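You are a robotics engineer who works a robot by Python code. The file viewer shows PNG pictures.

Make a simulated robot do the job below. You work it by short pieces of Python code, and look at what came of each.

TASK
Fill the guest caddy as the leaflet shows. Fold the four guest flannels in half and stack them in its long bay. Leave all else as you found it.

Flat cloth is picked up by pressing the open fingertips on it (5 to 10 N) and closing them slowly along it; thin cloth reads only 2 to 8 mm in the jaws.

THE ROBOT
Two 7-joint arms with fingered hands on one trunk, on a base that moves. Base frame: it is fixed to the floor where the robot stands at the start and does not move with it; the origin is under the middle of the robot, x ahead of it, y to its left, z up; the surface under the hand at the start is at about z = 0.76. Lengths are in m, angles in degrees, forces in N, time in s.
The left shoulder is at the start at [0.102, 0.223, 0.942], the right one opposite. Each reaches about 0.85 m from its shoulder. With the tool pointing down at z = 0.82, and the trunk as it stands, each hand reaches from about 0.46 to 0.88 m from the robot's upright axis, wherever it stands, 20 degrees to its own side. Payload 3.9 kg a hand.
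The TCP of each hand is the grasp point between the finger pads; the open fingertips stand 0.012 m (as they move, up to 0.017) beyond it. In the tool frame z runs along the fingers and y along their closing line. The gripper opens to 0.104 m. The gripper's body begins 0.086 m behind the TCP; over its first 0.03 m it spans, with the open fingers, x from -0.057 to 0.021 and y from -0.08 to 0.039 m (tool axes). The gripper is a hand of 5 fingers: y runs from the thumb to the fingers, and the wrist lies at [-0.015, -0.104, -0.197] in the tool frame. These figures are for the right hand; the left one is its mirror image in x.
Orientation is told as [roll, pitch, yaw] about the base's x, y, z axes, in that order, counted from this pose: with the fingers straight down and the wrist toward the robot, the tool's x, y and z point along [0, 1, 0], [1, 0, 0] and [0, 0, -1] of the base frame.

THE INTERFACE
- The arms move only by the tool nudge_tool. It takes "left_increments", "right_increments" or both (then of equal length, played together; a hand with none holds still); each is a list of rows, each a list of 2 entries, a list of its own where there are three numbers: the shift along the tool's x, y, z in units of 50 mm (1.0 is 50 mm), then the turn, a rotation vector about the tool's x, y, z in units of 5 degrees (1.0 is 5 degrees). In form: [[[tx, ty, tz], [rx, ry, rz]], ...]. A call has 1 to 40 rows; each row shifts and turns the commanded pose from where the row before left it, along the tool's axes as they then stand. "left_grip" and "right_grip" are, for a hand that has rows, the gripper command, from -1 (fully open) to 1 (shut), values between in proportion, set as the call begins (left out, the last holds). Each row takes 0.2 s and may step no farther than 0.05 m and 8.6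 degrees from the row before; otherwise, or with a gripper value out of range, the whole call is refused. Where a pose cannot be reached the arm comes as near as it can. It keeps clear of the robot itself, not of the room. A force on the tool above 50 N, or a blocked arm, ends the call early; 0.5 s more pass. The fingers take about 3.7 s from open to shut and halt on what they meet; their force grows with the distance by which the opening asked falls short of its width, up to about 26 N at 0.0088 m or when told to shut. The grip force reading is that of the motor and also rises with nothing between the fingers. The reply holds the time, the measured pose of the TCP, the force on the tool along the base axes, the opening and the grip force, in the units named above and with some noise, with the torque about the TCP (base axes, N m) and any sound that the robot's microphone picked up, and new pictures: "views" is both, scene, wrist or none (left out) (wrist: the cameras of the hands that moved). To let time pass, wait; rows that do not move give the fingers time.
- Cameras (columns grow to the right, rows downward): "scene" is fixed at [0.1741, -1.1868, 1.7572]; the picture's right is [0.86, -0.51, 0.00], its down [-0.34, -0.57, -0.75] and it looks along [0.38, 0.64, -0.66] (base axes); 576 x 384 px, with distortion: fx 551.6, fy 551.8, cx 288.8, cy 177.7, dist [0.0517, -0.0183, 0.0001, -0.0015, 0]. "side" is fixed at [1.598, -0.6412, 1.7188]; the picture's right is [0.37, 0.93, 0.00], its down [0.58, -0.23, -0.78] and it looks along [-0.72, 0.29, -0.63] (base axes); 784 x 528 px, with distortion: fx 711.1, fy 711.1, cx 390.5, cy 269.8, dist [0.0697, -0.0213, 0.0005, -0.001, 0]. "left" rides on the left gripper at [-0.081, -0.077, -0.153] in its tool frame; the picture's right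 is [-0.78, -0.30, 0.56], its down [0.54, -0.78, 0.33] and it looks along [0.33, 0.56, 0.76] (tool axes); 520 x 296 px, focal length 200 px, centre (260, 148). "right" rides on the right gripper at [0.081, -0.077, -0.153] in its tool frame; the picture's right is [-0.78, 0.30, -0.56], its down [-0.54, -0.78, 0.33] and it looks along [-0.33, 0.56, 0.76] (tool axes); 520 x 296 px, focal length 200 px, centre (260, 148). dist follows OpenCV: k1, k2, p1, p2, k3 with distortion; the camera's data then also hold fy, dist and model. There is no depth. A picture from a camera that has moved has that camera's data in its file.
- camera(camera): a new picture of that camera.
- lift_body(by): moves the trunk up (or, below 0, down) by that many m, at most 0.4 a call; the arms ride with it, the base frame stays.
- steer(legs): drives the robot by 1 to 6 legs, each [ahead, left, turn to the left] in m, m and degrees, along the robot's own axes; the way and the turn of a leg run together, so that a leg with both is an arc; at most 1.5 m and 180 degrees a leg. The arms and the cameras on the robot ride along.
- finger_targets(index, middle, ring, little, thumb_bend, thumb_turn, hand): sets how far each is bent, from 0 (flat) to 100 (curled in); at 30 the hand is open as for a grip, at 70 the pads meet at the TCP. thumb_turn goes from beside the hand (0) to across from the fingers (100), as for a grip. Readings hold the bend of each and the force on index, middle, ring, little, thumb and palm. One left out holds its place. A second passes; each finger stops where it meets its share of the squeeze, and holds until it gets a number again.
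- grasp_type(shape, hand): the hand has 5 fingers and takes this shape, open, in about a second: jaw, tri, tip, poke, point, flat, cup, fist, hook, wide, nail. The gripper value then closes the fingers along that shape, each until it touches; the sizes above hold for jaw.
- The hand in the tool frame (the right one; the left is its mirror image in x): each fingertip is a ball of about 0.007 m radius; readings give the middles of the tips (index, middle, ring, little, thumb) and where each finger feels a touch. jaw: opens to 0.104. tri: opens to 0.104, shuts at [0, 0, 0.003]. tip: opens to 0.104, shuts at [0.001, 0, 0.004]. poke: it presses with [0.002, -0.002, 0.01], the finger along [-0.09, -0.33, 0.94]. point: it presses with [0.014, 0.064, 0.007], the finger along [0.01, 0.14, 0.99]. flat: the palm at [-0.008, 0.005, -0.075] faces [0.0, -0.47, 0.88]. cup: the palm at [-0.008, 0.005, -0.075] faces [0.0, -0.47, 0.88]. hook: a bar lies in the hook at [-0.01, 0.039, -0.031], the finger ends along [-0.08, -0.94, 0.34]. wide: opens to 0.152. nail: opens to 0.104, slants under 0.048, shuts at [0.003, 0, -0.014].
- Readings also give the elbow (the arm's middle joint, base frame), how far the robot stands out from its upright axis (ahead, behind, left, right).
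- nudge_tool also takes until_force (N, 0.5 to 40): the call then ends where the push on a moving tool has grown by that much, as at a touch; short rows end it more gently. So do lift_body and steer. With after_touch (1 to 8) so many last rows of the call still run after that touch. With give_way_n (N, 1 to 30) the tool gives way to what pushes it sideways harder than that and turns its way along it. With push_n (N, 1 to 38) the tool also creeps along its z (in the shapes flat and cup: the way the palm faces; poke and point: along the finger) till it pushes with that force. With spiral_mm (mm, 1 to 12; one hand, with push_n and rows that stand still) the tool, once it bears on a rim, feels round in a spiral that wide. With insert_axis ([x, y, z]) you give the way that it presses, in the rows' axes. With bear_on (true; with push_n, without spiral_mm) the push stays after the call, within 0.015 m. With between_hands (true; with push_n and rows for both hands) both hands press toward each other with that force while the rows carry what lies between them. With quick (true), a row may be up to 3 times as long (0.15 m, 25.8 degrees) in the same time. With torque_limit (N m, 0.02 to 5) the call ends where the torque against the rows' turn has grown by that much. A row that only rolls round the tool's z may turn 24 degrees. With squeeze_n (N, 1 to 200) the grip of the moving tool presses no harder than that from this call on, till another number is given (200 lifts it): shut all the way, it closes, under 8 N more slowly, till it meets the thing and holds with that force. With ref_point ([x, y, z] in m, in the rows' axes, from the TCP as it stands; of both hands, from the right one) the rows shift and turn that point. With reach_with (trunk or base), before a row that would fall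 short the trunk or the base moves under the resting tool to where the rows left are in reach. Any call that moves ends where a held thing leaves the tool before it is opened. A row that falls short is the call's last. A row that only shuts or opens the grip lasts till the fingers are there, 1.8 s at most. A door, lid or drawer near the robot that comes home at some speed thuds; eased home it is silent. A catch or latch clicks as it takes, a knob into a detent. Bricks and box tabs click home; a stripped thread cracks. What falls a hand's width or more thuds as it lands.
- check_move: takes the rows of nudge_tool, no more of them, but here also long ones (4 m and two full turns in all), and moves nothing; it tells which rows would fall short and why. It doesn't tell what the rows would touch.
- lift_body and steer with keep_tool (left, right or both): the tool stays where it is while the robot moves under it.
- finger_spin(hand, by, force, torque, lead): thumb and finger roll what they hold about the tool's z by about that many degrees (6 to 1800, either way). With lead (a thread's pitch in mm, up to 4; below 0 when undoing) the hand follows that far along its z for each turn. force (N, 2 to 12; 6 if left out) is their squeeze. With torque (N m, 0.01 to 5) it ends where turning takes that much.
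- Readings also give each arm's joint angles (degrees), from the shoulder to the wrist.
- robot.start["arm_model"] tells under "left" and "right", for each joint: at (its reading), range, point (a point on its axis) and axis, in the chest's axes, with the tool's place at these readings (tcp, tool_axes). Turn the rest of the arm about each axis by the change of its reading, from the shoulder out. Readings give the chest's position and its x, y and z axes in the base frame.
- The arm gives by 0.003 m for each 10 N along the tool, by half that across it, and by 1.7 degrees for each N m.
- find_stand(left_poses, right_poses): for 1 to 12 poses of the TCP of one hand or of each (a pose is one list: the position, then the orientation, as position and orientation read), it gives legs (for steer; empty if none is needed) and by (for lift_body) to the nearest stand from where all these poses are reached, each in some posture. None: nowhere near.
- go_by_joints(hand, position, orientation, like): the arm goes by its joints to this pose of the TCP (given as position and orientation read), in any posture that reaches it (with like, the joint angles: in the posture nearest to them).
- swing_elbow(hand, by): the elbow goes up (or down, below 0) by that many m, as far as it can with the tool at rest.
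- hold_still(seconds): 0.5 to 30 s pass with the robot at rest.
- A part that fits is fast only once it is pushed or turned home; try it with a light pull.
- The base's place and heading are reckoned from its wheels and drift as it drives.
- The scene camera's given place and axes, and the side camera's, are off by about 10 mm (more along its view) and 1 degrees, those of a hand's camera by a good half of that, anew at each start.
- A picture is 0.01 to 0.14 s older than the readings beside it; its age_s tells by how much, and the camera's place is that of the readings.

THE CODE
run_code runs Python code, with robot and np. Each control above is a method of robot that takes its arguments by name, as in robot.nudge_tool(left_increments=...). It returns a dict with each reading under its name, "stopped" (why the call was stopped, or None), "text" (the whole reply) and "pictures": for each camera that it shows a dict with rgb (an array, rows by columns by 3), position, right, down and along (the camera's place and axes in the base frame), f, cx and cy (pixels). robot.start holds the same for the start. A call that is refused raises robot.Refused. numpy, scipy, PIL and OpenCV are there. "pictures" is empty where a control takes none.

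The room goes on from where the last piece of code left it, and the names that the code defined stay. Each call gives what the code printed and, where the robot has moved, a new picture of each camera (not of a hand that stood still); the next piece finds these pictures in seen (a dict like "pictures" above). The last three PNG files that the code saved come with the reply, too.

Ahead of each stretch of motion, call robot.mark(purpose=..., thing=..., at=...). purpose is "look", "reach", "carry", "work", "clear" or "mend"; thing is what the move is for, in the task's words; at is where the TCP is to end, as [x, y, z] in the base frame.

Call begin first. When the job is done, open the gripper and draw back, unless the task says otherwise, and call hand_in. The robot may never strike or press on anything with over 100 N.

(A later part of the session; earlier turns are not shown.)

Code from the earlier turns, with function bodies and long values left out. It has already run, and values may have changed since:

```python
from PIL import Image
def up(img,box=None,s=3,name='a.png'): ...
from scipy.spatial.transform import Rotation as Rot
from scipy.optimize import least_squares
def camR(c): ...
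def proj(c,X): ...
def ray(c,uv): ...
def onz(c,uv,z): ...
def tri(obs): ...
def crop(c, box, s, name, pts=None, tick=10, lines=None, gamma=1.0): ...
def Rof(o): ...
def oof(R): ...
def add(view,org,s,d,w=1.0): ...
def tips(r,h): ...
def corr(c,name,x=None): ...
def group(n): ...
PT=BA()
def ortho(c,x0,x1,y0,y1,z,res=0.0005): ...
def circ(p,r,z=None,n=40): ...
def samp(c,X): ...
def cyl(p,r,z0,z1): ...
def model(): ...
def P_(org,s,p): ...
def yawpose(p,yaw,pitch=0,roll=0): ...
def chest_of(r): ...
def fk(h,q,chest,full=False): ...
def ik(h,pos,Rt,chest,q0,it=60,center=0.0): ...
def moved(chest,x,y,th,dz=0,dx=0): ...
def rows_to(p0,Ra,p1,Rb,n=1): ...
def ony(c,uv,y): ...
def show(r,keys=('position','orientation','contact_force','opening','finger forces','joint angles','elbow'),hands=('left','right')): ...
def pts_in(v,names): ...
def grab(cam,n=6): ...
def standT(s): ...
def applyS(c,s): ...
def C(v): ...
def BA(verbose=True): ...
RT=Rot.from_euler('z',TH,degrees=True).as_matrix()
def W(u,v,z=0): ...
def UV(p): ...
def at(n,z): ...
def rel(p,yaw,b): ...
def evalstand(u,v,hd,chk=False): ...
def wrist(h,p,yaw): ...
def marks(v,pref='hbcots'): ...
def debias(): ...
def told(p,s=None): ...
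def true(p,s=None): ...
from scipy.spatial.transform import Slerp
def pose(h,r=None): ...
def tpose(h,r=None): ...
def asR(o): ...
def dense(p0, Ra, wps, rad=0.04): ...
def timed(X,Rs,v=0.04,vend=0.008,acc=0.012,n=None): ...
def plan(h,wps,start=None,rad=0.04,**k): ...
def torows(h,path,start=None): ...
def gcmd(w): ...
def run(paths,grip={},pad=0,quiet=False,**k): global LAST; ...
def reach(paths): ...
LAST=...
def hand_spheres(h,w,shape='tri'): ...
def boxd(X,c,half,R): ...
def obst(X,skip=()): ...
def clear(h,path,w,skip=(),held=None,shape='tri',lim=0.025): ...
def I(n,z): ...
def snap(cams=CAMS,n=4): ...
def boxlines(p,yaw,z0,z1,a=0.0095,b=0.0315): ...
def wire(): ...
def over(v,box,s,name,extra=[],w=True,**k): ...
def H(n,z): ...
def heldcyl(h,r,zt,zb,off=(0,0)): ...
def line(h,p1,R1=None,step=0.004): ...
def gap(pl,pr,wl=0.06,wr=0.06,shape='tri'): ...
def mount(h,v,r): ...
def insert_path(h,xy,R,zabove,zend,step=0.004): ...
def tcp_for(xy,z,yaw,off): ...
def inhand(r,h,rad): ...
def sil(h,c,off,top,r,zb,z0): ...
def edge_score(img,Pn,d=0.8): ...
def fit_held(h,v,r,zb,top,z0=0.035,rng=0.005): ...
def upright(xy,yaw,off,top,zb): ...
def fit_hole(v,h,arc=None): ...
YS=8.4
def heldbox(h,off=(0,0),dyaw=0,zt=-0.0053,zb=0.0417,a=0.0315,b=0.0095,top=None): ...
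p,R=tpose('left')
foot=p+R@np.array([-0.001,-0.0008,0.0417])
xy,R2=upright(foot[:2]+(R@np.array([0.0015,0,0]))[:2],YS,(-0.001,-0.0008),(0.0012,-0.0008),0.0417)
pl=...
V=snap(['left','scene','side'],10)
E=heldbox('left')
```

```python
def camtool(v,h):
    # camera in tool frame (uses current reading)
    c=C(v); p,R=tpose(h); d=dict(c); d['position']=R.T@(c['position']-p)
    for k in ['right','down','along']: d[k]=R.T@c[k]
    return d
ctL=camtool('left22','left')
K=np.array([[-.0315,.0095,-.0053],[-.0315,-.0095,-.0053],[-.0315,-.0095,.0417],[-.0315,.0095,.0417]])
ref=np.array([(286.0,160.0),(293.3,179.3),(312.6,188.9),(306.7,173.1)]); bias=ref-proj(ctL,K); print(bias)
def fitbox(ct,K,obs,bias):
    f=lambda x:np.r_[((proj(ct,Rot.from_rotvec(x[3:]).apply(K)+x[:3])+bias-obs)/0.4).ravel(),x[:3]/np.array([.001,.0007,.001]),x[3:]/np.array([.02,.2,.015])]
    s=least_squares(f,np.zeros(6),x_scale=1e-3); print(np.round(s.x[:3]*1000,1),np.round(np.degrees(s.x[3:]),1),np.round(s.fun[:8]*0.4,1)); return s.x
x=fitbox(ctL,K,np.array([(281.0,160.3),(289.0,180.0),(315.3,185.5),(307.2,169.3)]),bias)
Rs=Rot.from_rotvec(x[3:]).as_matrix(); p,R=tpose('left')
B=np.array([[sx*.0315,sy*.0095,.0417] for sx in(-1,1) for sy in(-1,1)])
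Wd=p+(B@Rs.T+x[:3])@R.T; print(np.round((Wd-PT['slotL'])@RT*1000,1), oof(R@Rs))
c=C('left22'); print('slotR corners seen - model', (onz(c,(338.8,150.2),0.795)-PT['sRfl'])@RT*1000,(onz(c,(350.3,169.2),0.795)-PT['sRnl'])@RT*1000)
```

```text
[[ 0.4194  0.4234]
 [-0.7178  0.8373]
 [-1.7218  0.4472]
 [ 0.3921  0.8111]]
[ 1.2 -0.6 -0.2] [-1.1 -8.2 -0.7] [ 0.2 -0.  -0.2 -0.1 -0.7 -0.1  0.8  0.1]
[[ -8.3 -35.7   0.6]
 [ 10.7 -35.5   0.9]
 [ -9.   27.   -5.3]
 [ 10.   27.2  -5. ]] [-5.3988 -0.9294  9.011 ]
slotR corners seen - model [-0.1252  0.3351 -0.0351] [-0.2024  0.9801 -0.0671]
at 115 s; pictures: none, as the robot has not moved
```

```python
def soap_pose(x,target,z,yaw):
    Rs=Rot.from_rotvec(x[3:]).as_matrix(); R2=asR(yaw)@Rs.T
    return np.r_[target[:2],z]-R2@(Rs@np.array([0,0,.0417])+x[:3]),R2
xx=x.copy(); xx[3]*=0.5; xx[5]*=0.5
tg=PT['slotL']+W(-0.0002,0.0007)
p1,R2=soap_pose(xx,tg,0.7975,YS); print(p1-p,oof(R2))
sl=Slerp([0,1],Rot.from_matrix([R,R2]))
pl=[(p+[0,0,0.0025],R),((p+p1)/2+[0,0,0.0022],sl(0.5).as_matrix()),(p1,R2),(p1,R2)]+[(p1-[0,0,d],R2) for d in np.arange(0.0035,0.034,0.0035)]
reach({'left':pl}); clear('left',[(p1-[0,0,0.0255],R2)],0.03,skip=('soapL',))
r=run({'left':pl},until_force=3)
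```

```text
[-0.0005  0.001   0.0047] [8.1927 0.5941 8.116 ]
n 13 ['every row is in reach']
left clear {'deck': (0, 0), 'wallR': (20, 0), 'oS2': (7, 0)} of 1
rows 13 t 116.5 stopped: stopped in row 7 (left hand): the force on the tool changed by as much as was asked; the commanded pose now lies on the row's line, as far along as the tool got []
  left [ 0.4521 -0.4116  0.8364] [8.1 0.5 8.2] err [-0.5 -0.  29.1] F [0.3, 0.2, 1.1] T [-0.05, 0.12, 0.02] open 0.0164 ff [4.6, 3.8, 0.0, 0.1, 8.6, 0.0] q [78.7, 6.9, -110.1, 117.2, 47.2, -108.4, 131.6]
at 116 s; pictures: scene, left, side
```

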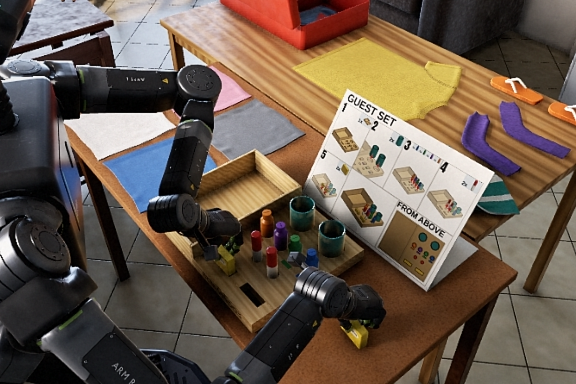

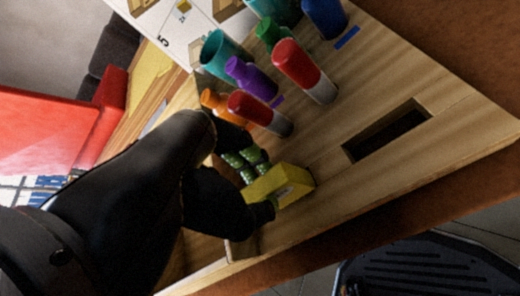

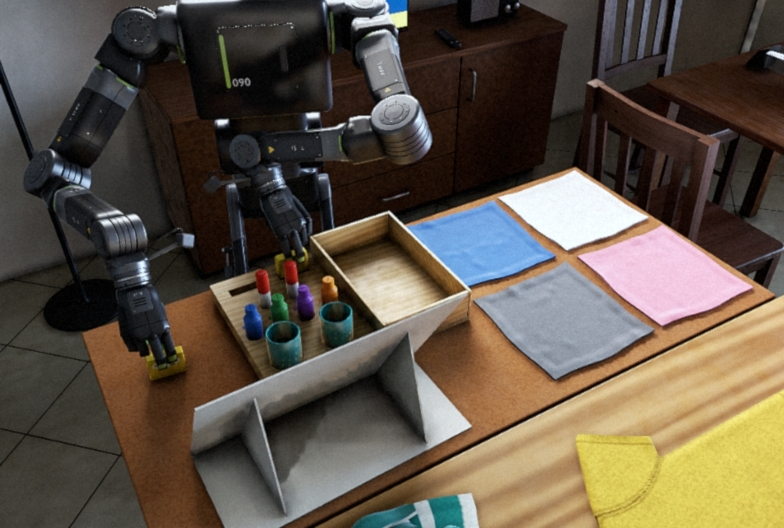

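```python
print(LAST['left_touch'],LAST['left_fingertips'])
V=snap(['left','scene','side','right'],10)
def boxE(h,x):
    p,R=tpose(h); Rs=Rot.from_rotvec(x[3:]).as_matrix(); a,b=.0315,.0095
    Q=np.array([[-a,-b],[a,-b],[a,b],[-a,b],[-a,-b]])
    return [p+(np.c_[Q,np.full(5,z)]@Rs.T+x[:3])@R.T for z in(-.0053,.0417)]
E=boxE('left',x)
over(V['left'],(240,140,380,230),10,'a.png',E,gamma=0.6); 
im1=over(V['side'],(265,235,325,290),12,None,E,gamma=0.6); im2=crop(C(V['side']),(265,235,325,290),12,None,gamma=0.6)
im3=over(V['scene'],(195,232,255,287),12,None,E,gamma=0.6); im4=crop(C(V['scene']),(195,232,255,287),12,None,gamma=0.6)
Image.fromarray(np.vstack([np.hstack([im1,im2]),np.hstack([im3,im4])])).save('b.png')
crop(C(V['left']),(240,140,380,230),10,'c.png',gamma=0.5)
```

```text
[[-0.0085, 0.0087, 0.0038], [0.0099, 0.0087, 0.0046], None, None, [0.0001, -0.0115, 0.0033]] [[-0.0086, 0.0145, 0.0035], [0.0101, 0.0139, 0.0042], [0.0247, -0.0039, -0.0658], [0.0372, -0.0054, -0.0709], [-0.0007, -0.0157, 0.003]]
{'left': 'left23', 'scene': 'scene23', 'side': 'side23', 'right': 'right23'}
at 116 s; pictures: a.png, b.png, c.png
```

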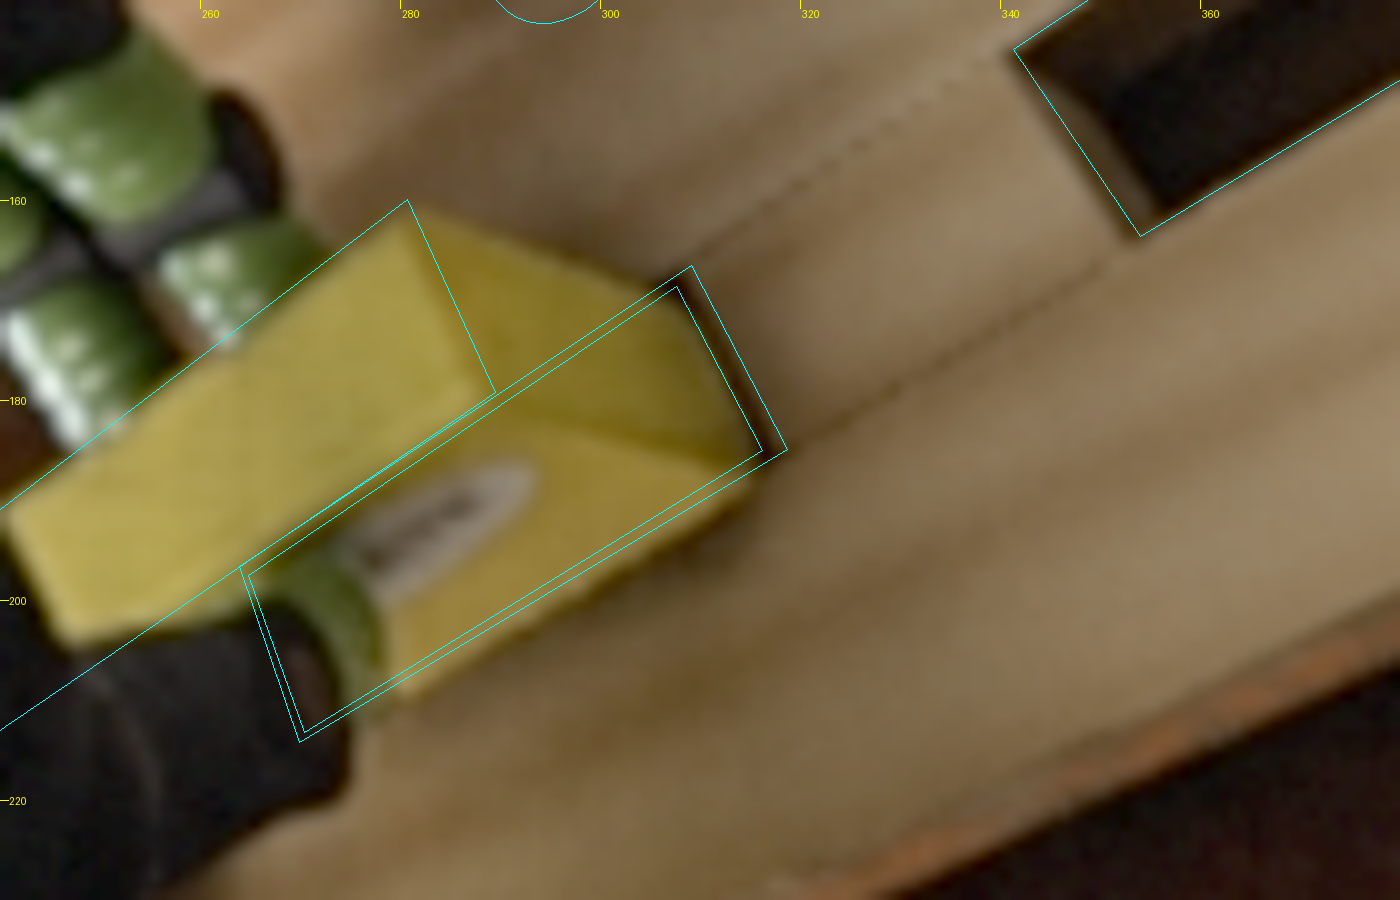

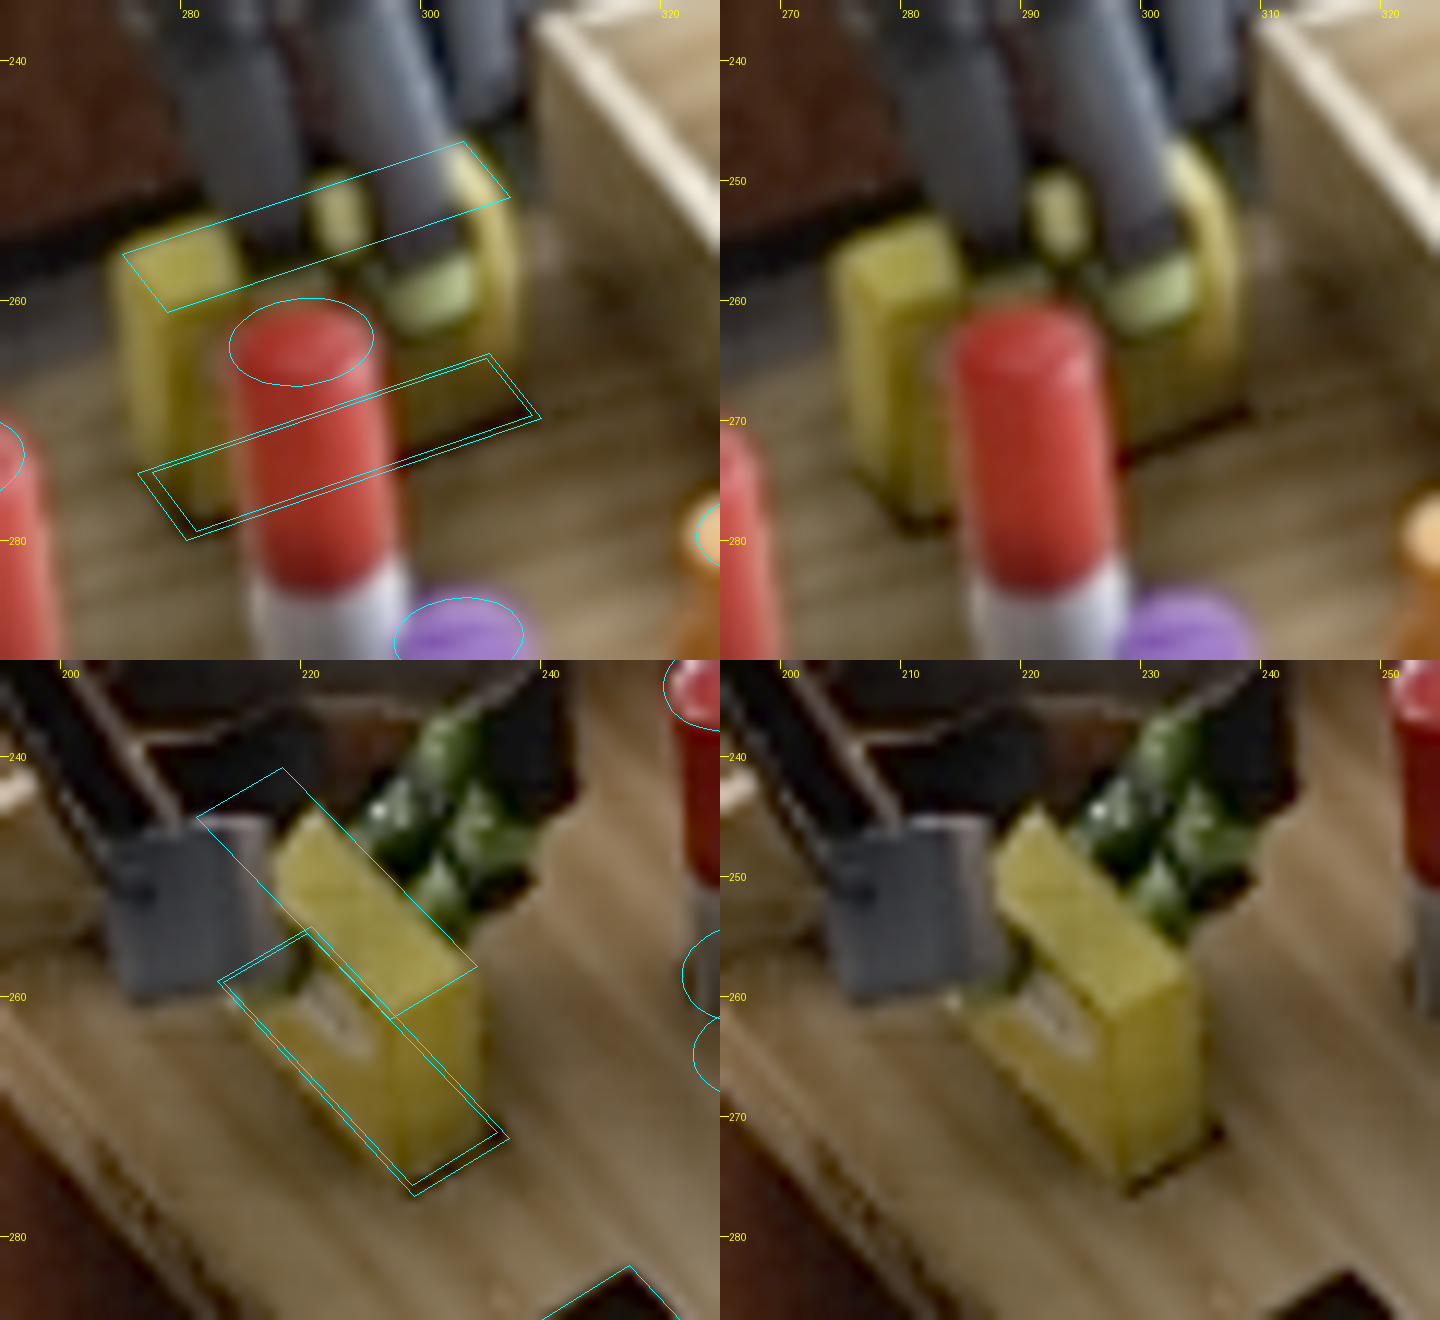

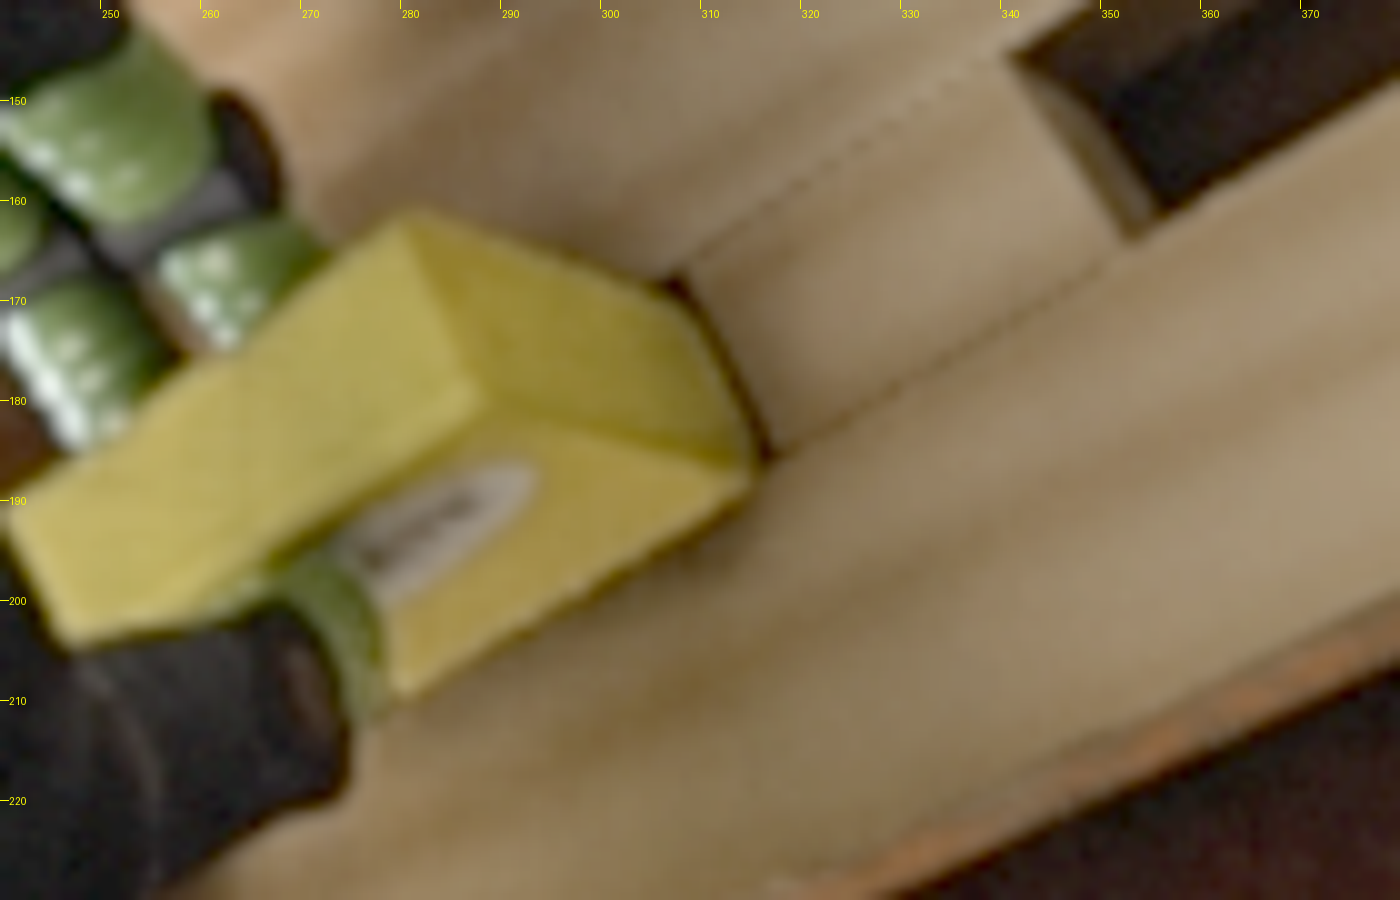

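```python
p,R=tpose('left')
R2=Rot.from_rotvec(W(0,-1,0)*np.radians(1.5)).as_matrix()@R
print('foot shift',UV((R2-R)@np.array([0,0,.0417])))
p1=p+W(0.0011,0.0001,0.002)
pl=[(p+[0,0,0.002],R),(p1,R2),(p1,R2)]+[(p1-[0,0,d],R2) for d in np.arange(0.0035,0.033,0.0035)]
r=run({'left':pl},until_force=3)
```

```text
foot shift [ 0.0011 -0.      0.    ]
rows 12 t 118.4 stopped: stopped in row 7 (left hand): the force on the tool changed by as much as was asked; the commanded pose now lies on the row's line, as far along as the tool got []
  left [ 0.4536 -0.4116  0.8326] [ 8.4 -0.8  8.2] err [ 0.4 -0.3 25.7] F [0.3, -0.6, 1.1] T [-0.01, 0.1, 0.02] open 0.016 ff [4.1, 4.0, 0.0, 0.0, 8.4, 0.1] q [78.2, 6.3, -111.0, 116.7, 46.0, -109.2, 132.0]
at 118 s; pictures: scene, left, side
```

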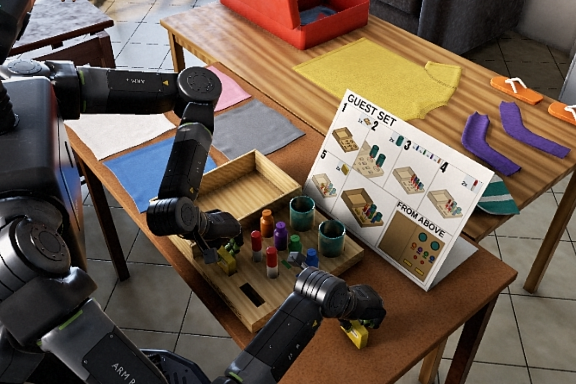

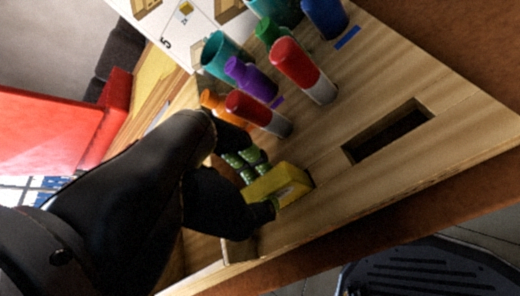

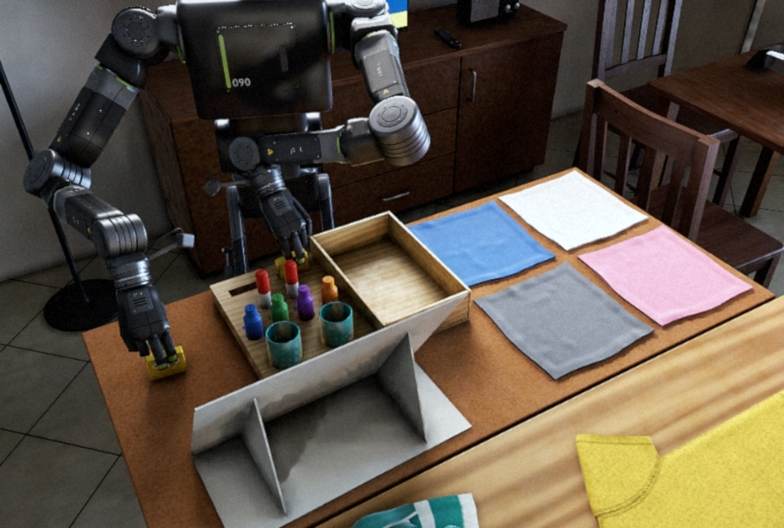

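```python
print(LAST['left_touch'],LAST['left_fingertips'])
V=snap(['left','scene','side'],10)
E=boxE('left',x)
over(V['left'],(240,140,380,230),10,'a.png',E,gamma=0.6); 
im1=over(V['side'],(265,235,325,290),12,None,E,gamma=0.6); im2=crop(C(V['side']),(265,235,325,290),12,None,gamma=0.6)
im3=over(V['scene'],(195,232,255,287),12,None,E,gamma=0.6); im4=crop(C(V['scene']),(195,232,255,287),12,None,gamma=0.6)
Image.fromarray(np.vstack([np.hstack([im1,im2]),np.hstack([im3,im4])])).save('b.png')
crop(C(V['left']),(240,140,380,230),10,'c.png',gamma=0.5)
```

```text
[[-0.0079, 0.0093, 0.0039], [0.0088, 0.0076, 0.0038], None, None, [-0.0001, -0.0107, 0.0031]] [[-0.0085, 0.0142, 0.0044], [0.0093, 0.0125, 0.004], [0.0247, -0.0039, -0.0658], [0.0372, -0.0054, -0.0709], [-0.0006, -0.017, 0.0025]]
{'left': 'left24', 'scene': 'scene24', 'side': 'side24'}
at 118 s; pictures: a.png, b.png, c.png
```

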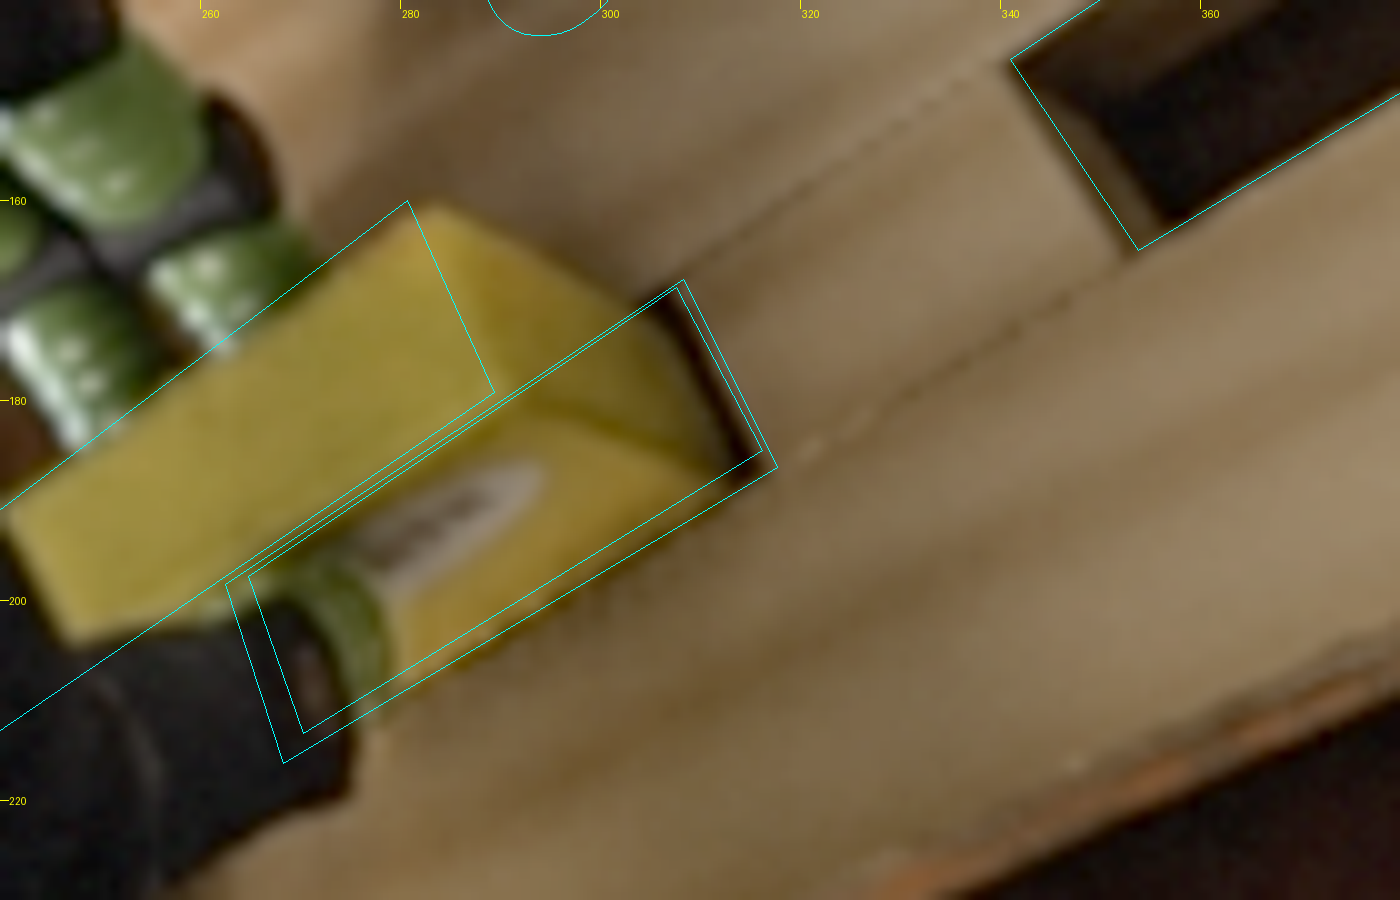

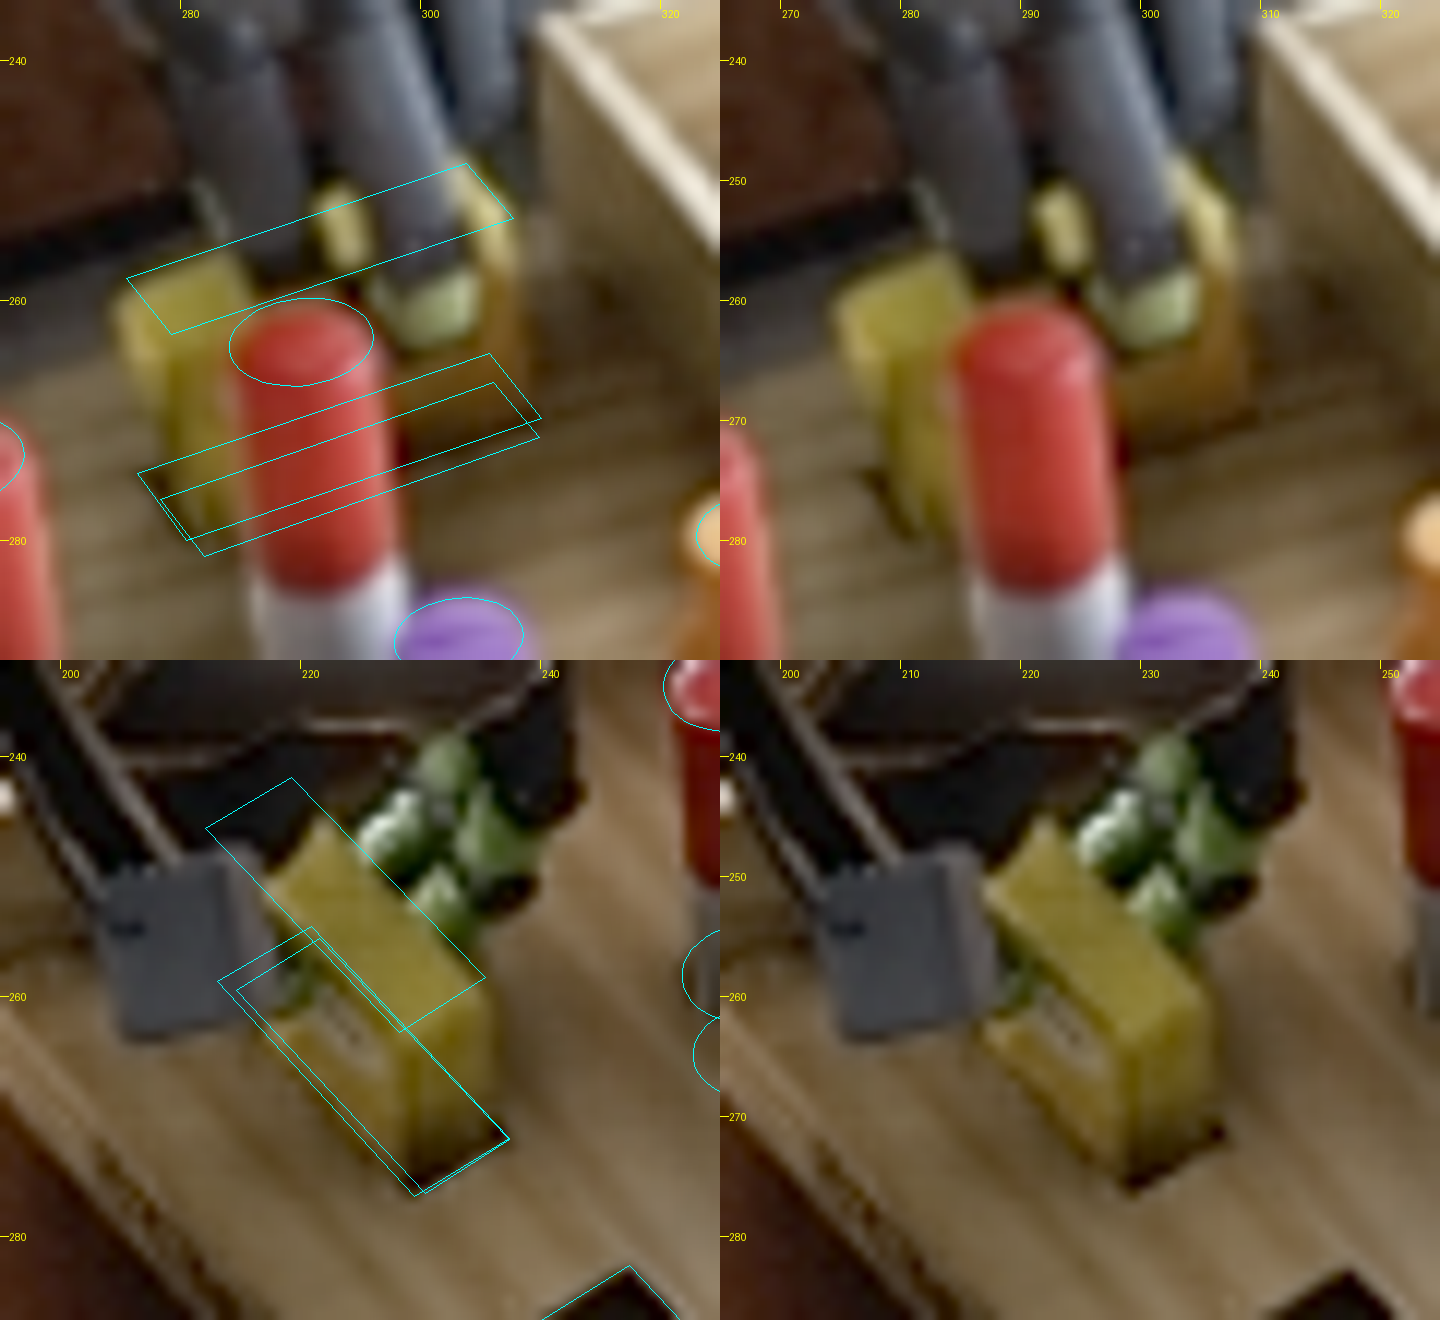

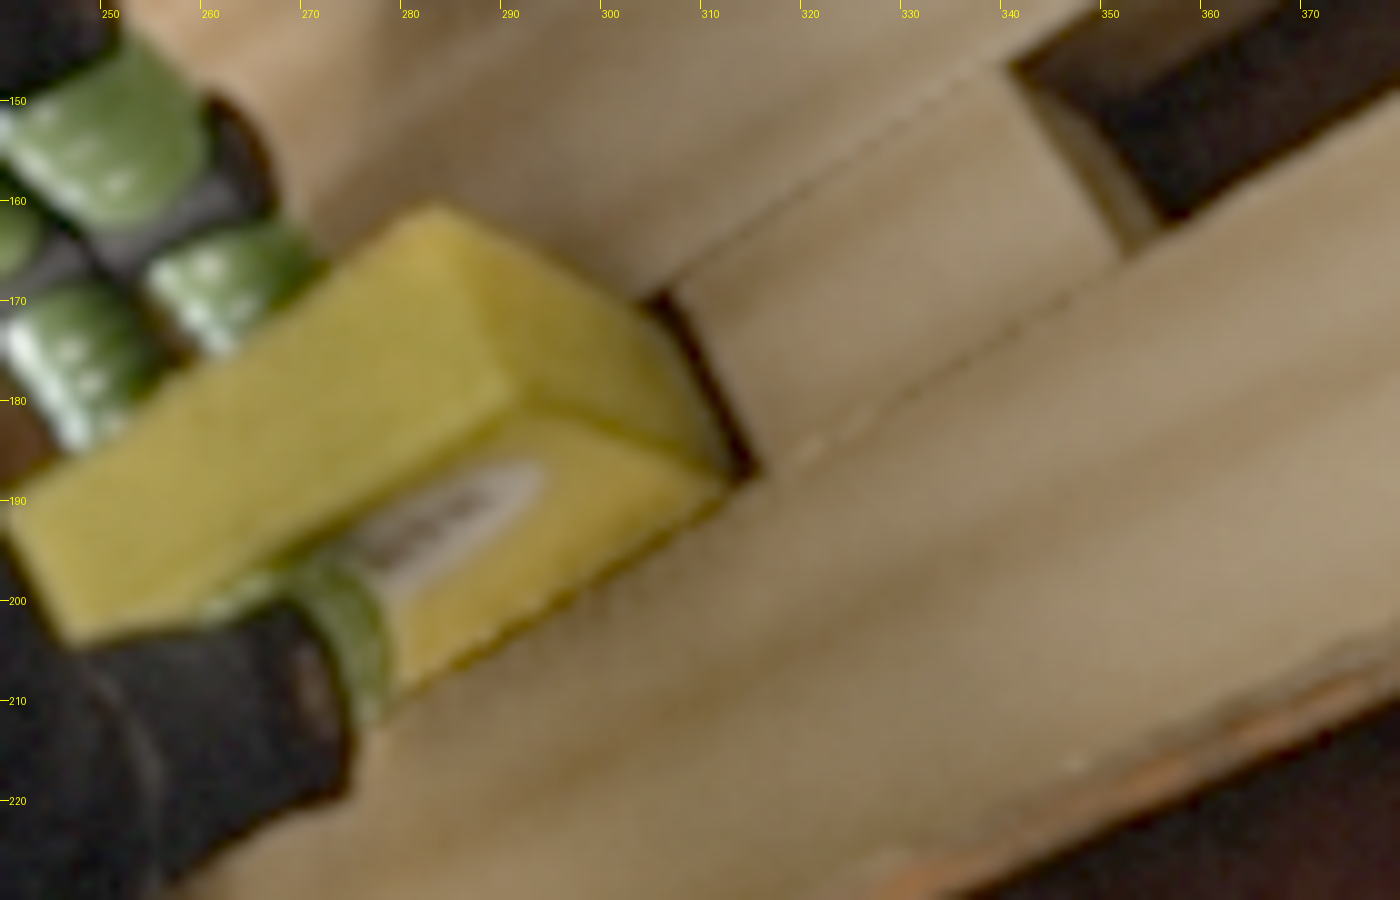

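```python
p,R=tpose('left')
a=p+W(0.0001,-0.0005,0.0014); b=p+W(0.0002,-0.0032,0.0012)
pl=[(a,R),(b,R),(b,R),(b-[0,0,0.003],R),(b-[0,0,0.0055],R)]
piv=b-[0,0,0.0055]+W(0,0.0036,-0.040); q0=pl[-1][0]
for i,(ang,dz) in enumerate([(1.5,0.002),(3,0.004),(4.3,0.0065),(4.5,0.010),(4.5,0.0135),(4.5,0.017),(4.5,0.0205)]):
    Q=Rot.from_rotvec(-W(1,0,0)*np.radians(ang)).as_matrix(); pl.append((piv+Q@(q0-piv)-[0,0,dz],Q@R))
print(UV(pl[-1][0]-PT['slotL']),oof(pl[-1][1]))
r=run({'left':pl},until_force=4)
```

```text
[ 0.0016 -0.0007  0.0129] [ 3.8996 -0.8027  8.2969]
rows 12 t 121.5 stopped: stopped in row 12 (left hand): the force on the tool changed by as much as was asked; the commanded pose now lies on the row's line, as far along as the tool got []
  left [ 0.4543 -0.4113  0.8124] [ 3.8 -0.9  8.3] err [0.5 0.3 4.4] F [-0.4, -0.2, 1.8] T [-0.01, 0.03, 0.01] open 0.016 ff [4.3, 4.5, 0.0, 0.0, 9.3, 0.1] q [75.8, 8.6, -113.3, 117.5, 39.6, -105.7, 134.5]
at 121 s; pictures: scene, left, side
```

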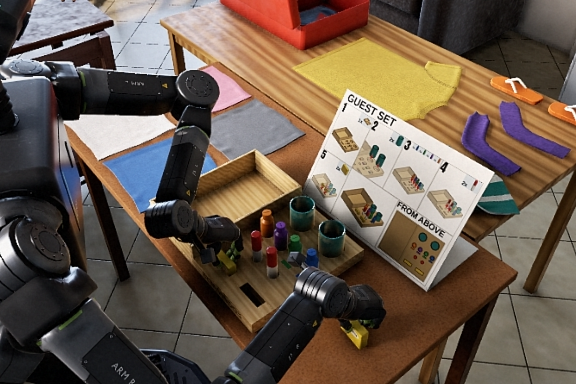

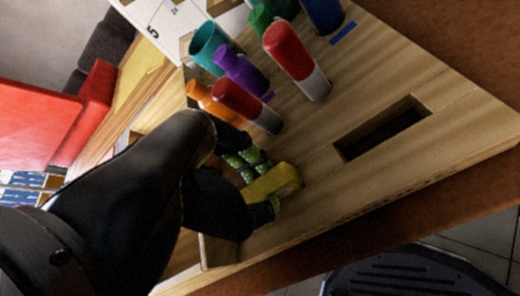

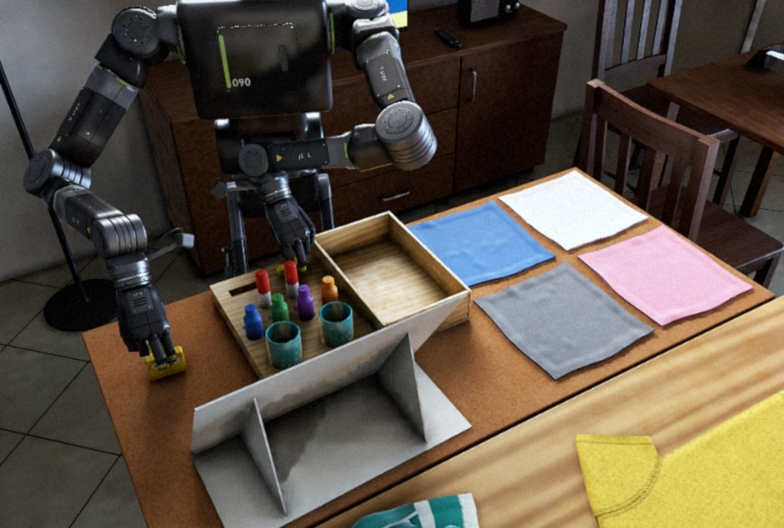

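```python
for k in 'BWGP':
    Q=np.array([UV(PT['f'+k+c]) for c in ['nl','fl','fr','nr']]); print(k,np.round(Q[:,:2],3).tolist(),'c',Q.mean(0))
c=C('scene1'); print('leg foot',UV(onz(c,(123,279),0)),'table nl',UV(PT['Tnl']))
crop(C('scene1'),(0,40,220,384),4,'a.png',tick=20,gamma=0.5)
crop(C('right15'),(0,100,260,296),4.5,'b.png',tick=20,gamma=0.5)
crop(C('left20'),(260,180,520,296),4.5,'c.png',tick=20,gamma=0.5)
```

```text
B [[0.341, 0.076], [0.591, 0.062], [0.579, -0.188], [0.328, -0.17]] c [ 0.4599 -0.0549  0.766 ]
W [[0.331, 0.343], [0.583, 0.346], [0.588, 0.097], [0.336, 0.095]] c [0.4595 0.2201 0.7658]
G [[0.618, 0.068], [0.868, 0.072], [0.873, -0.175], [0.622, -0.179]] c [ 0.7451 -0.0536  0.7652]
P [[0.623, 0.35], [0.876, 0.338], [0.866, 0.092], [0.615, 0.103]] c [0.745  0.2206 0.7655]
leg foot [0.3542 0.3212 0.    ] table nl [0.3125 0.3614 0.7613]
at 121 s; pictures: a.png, b.png, c.png
```

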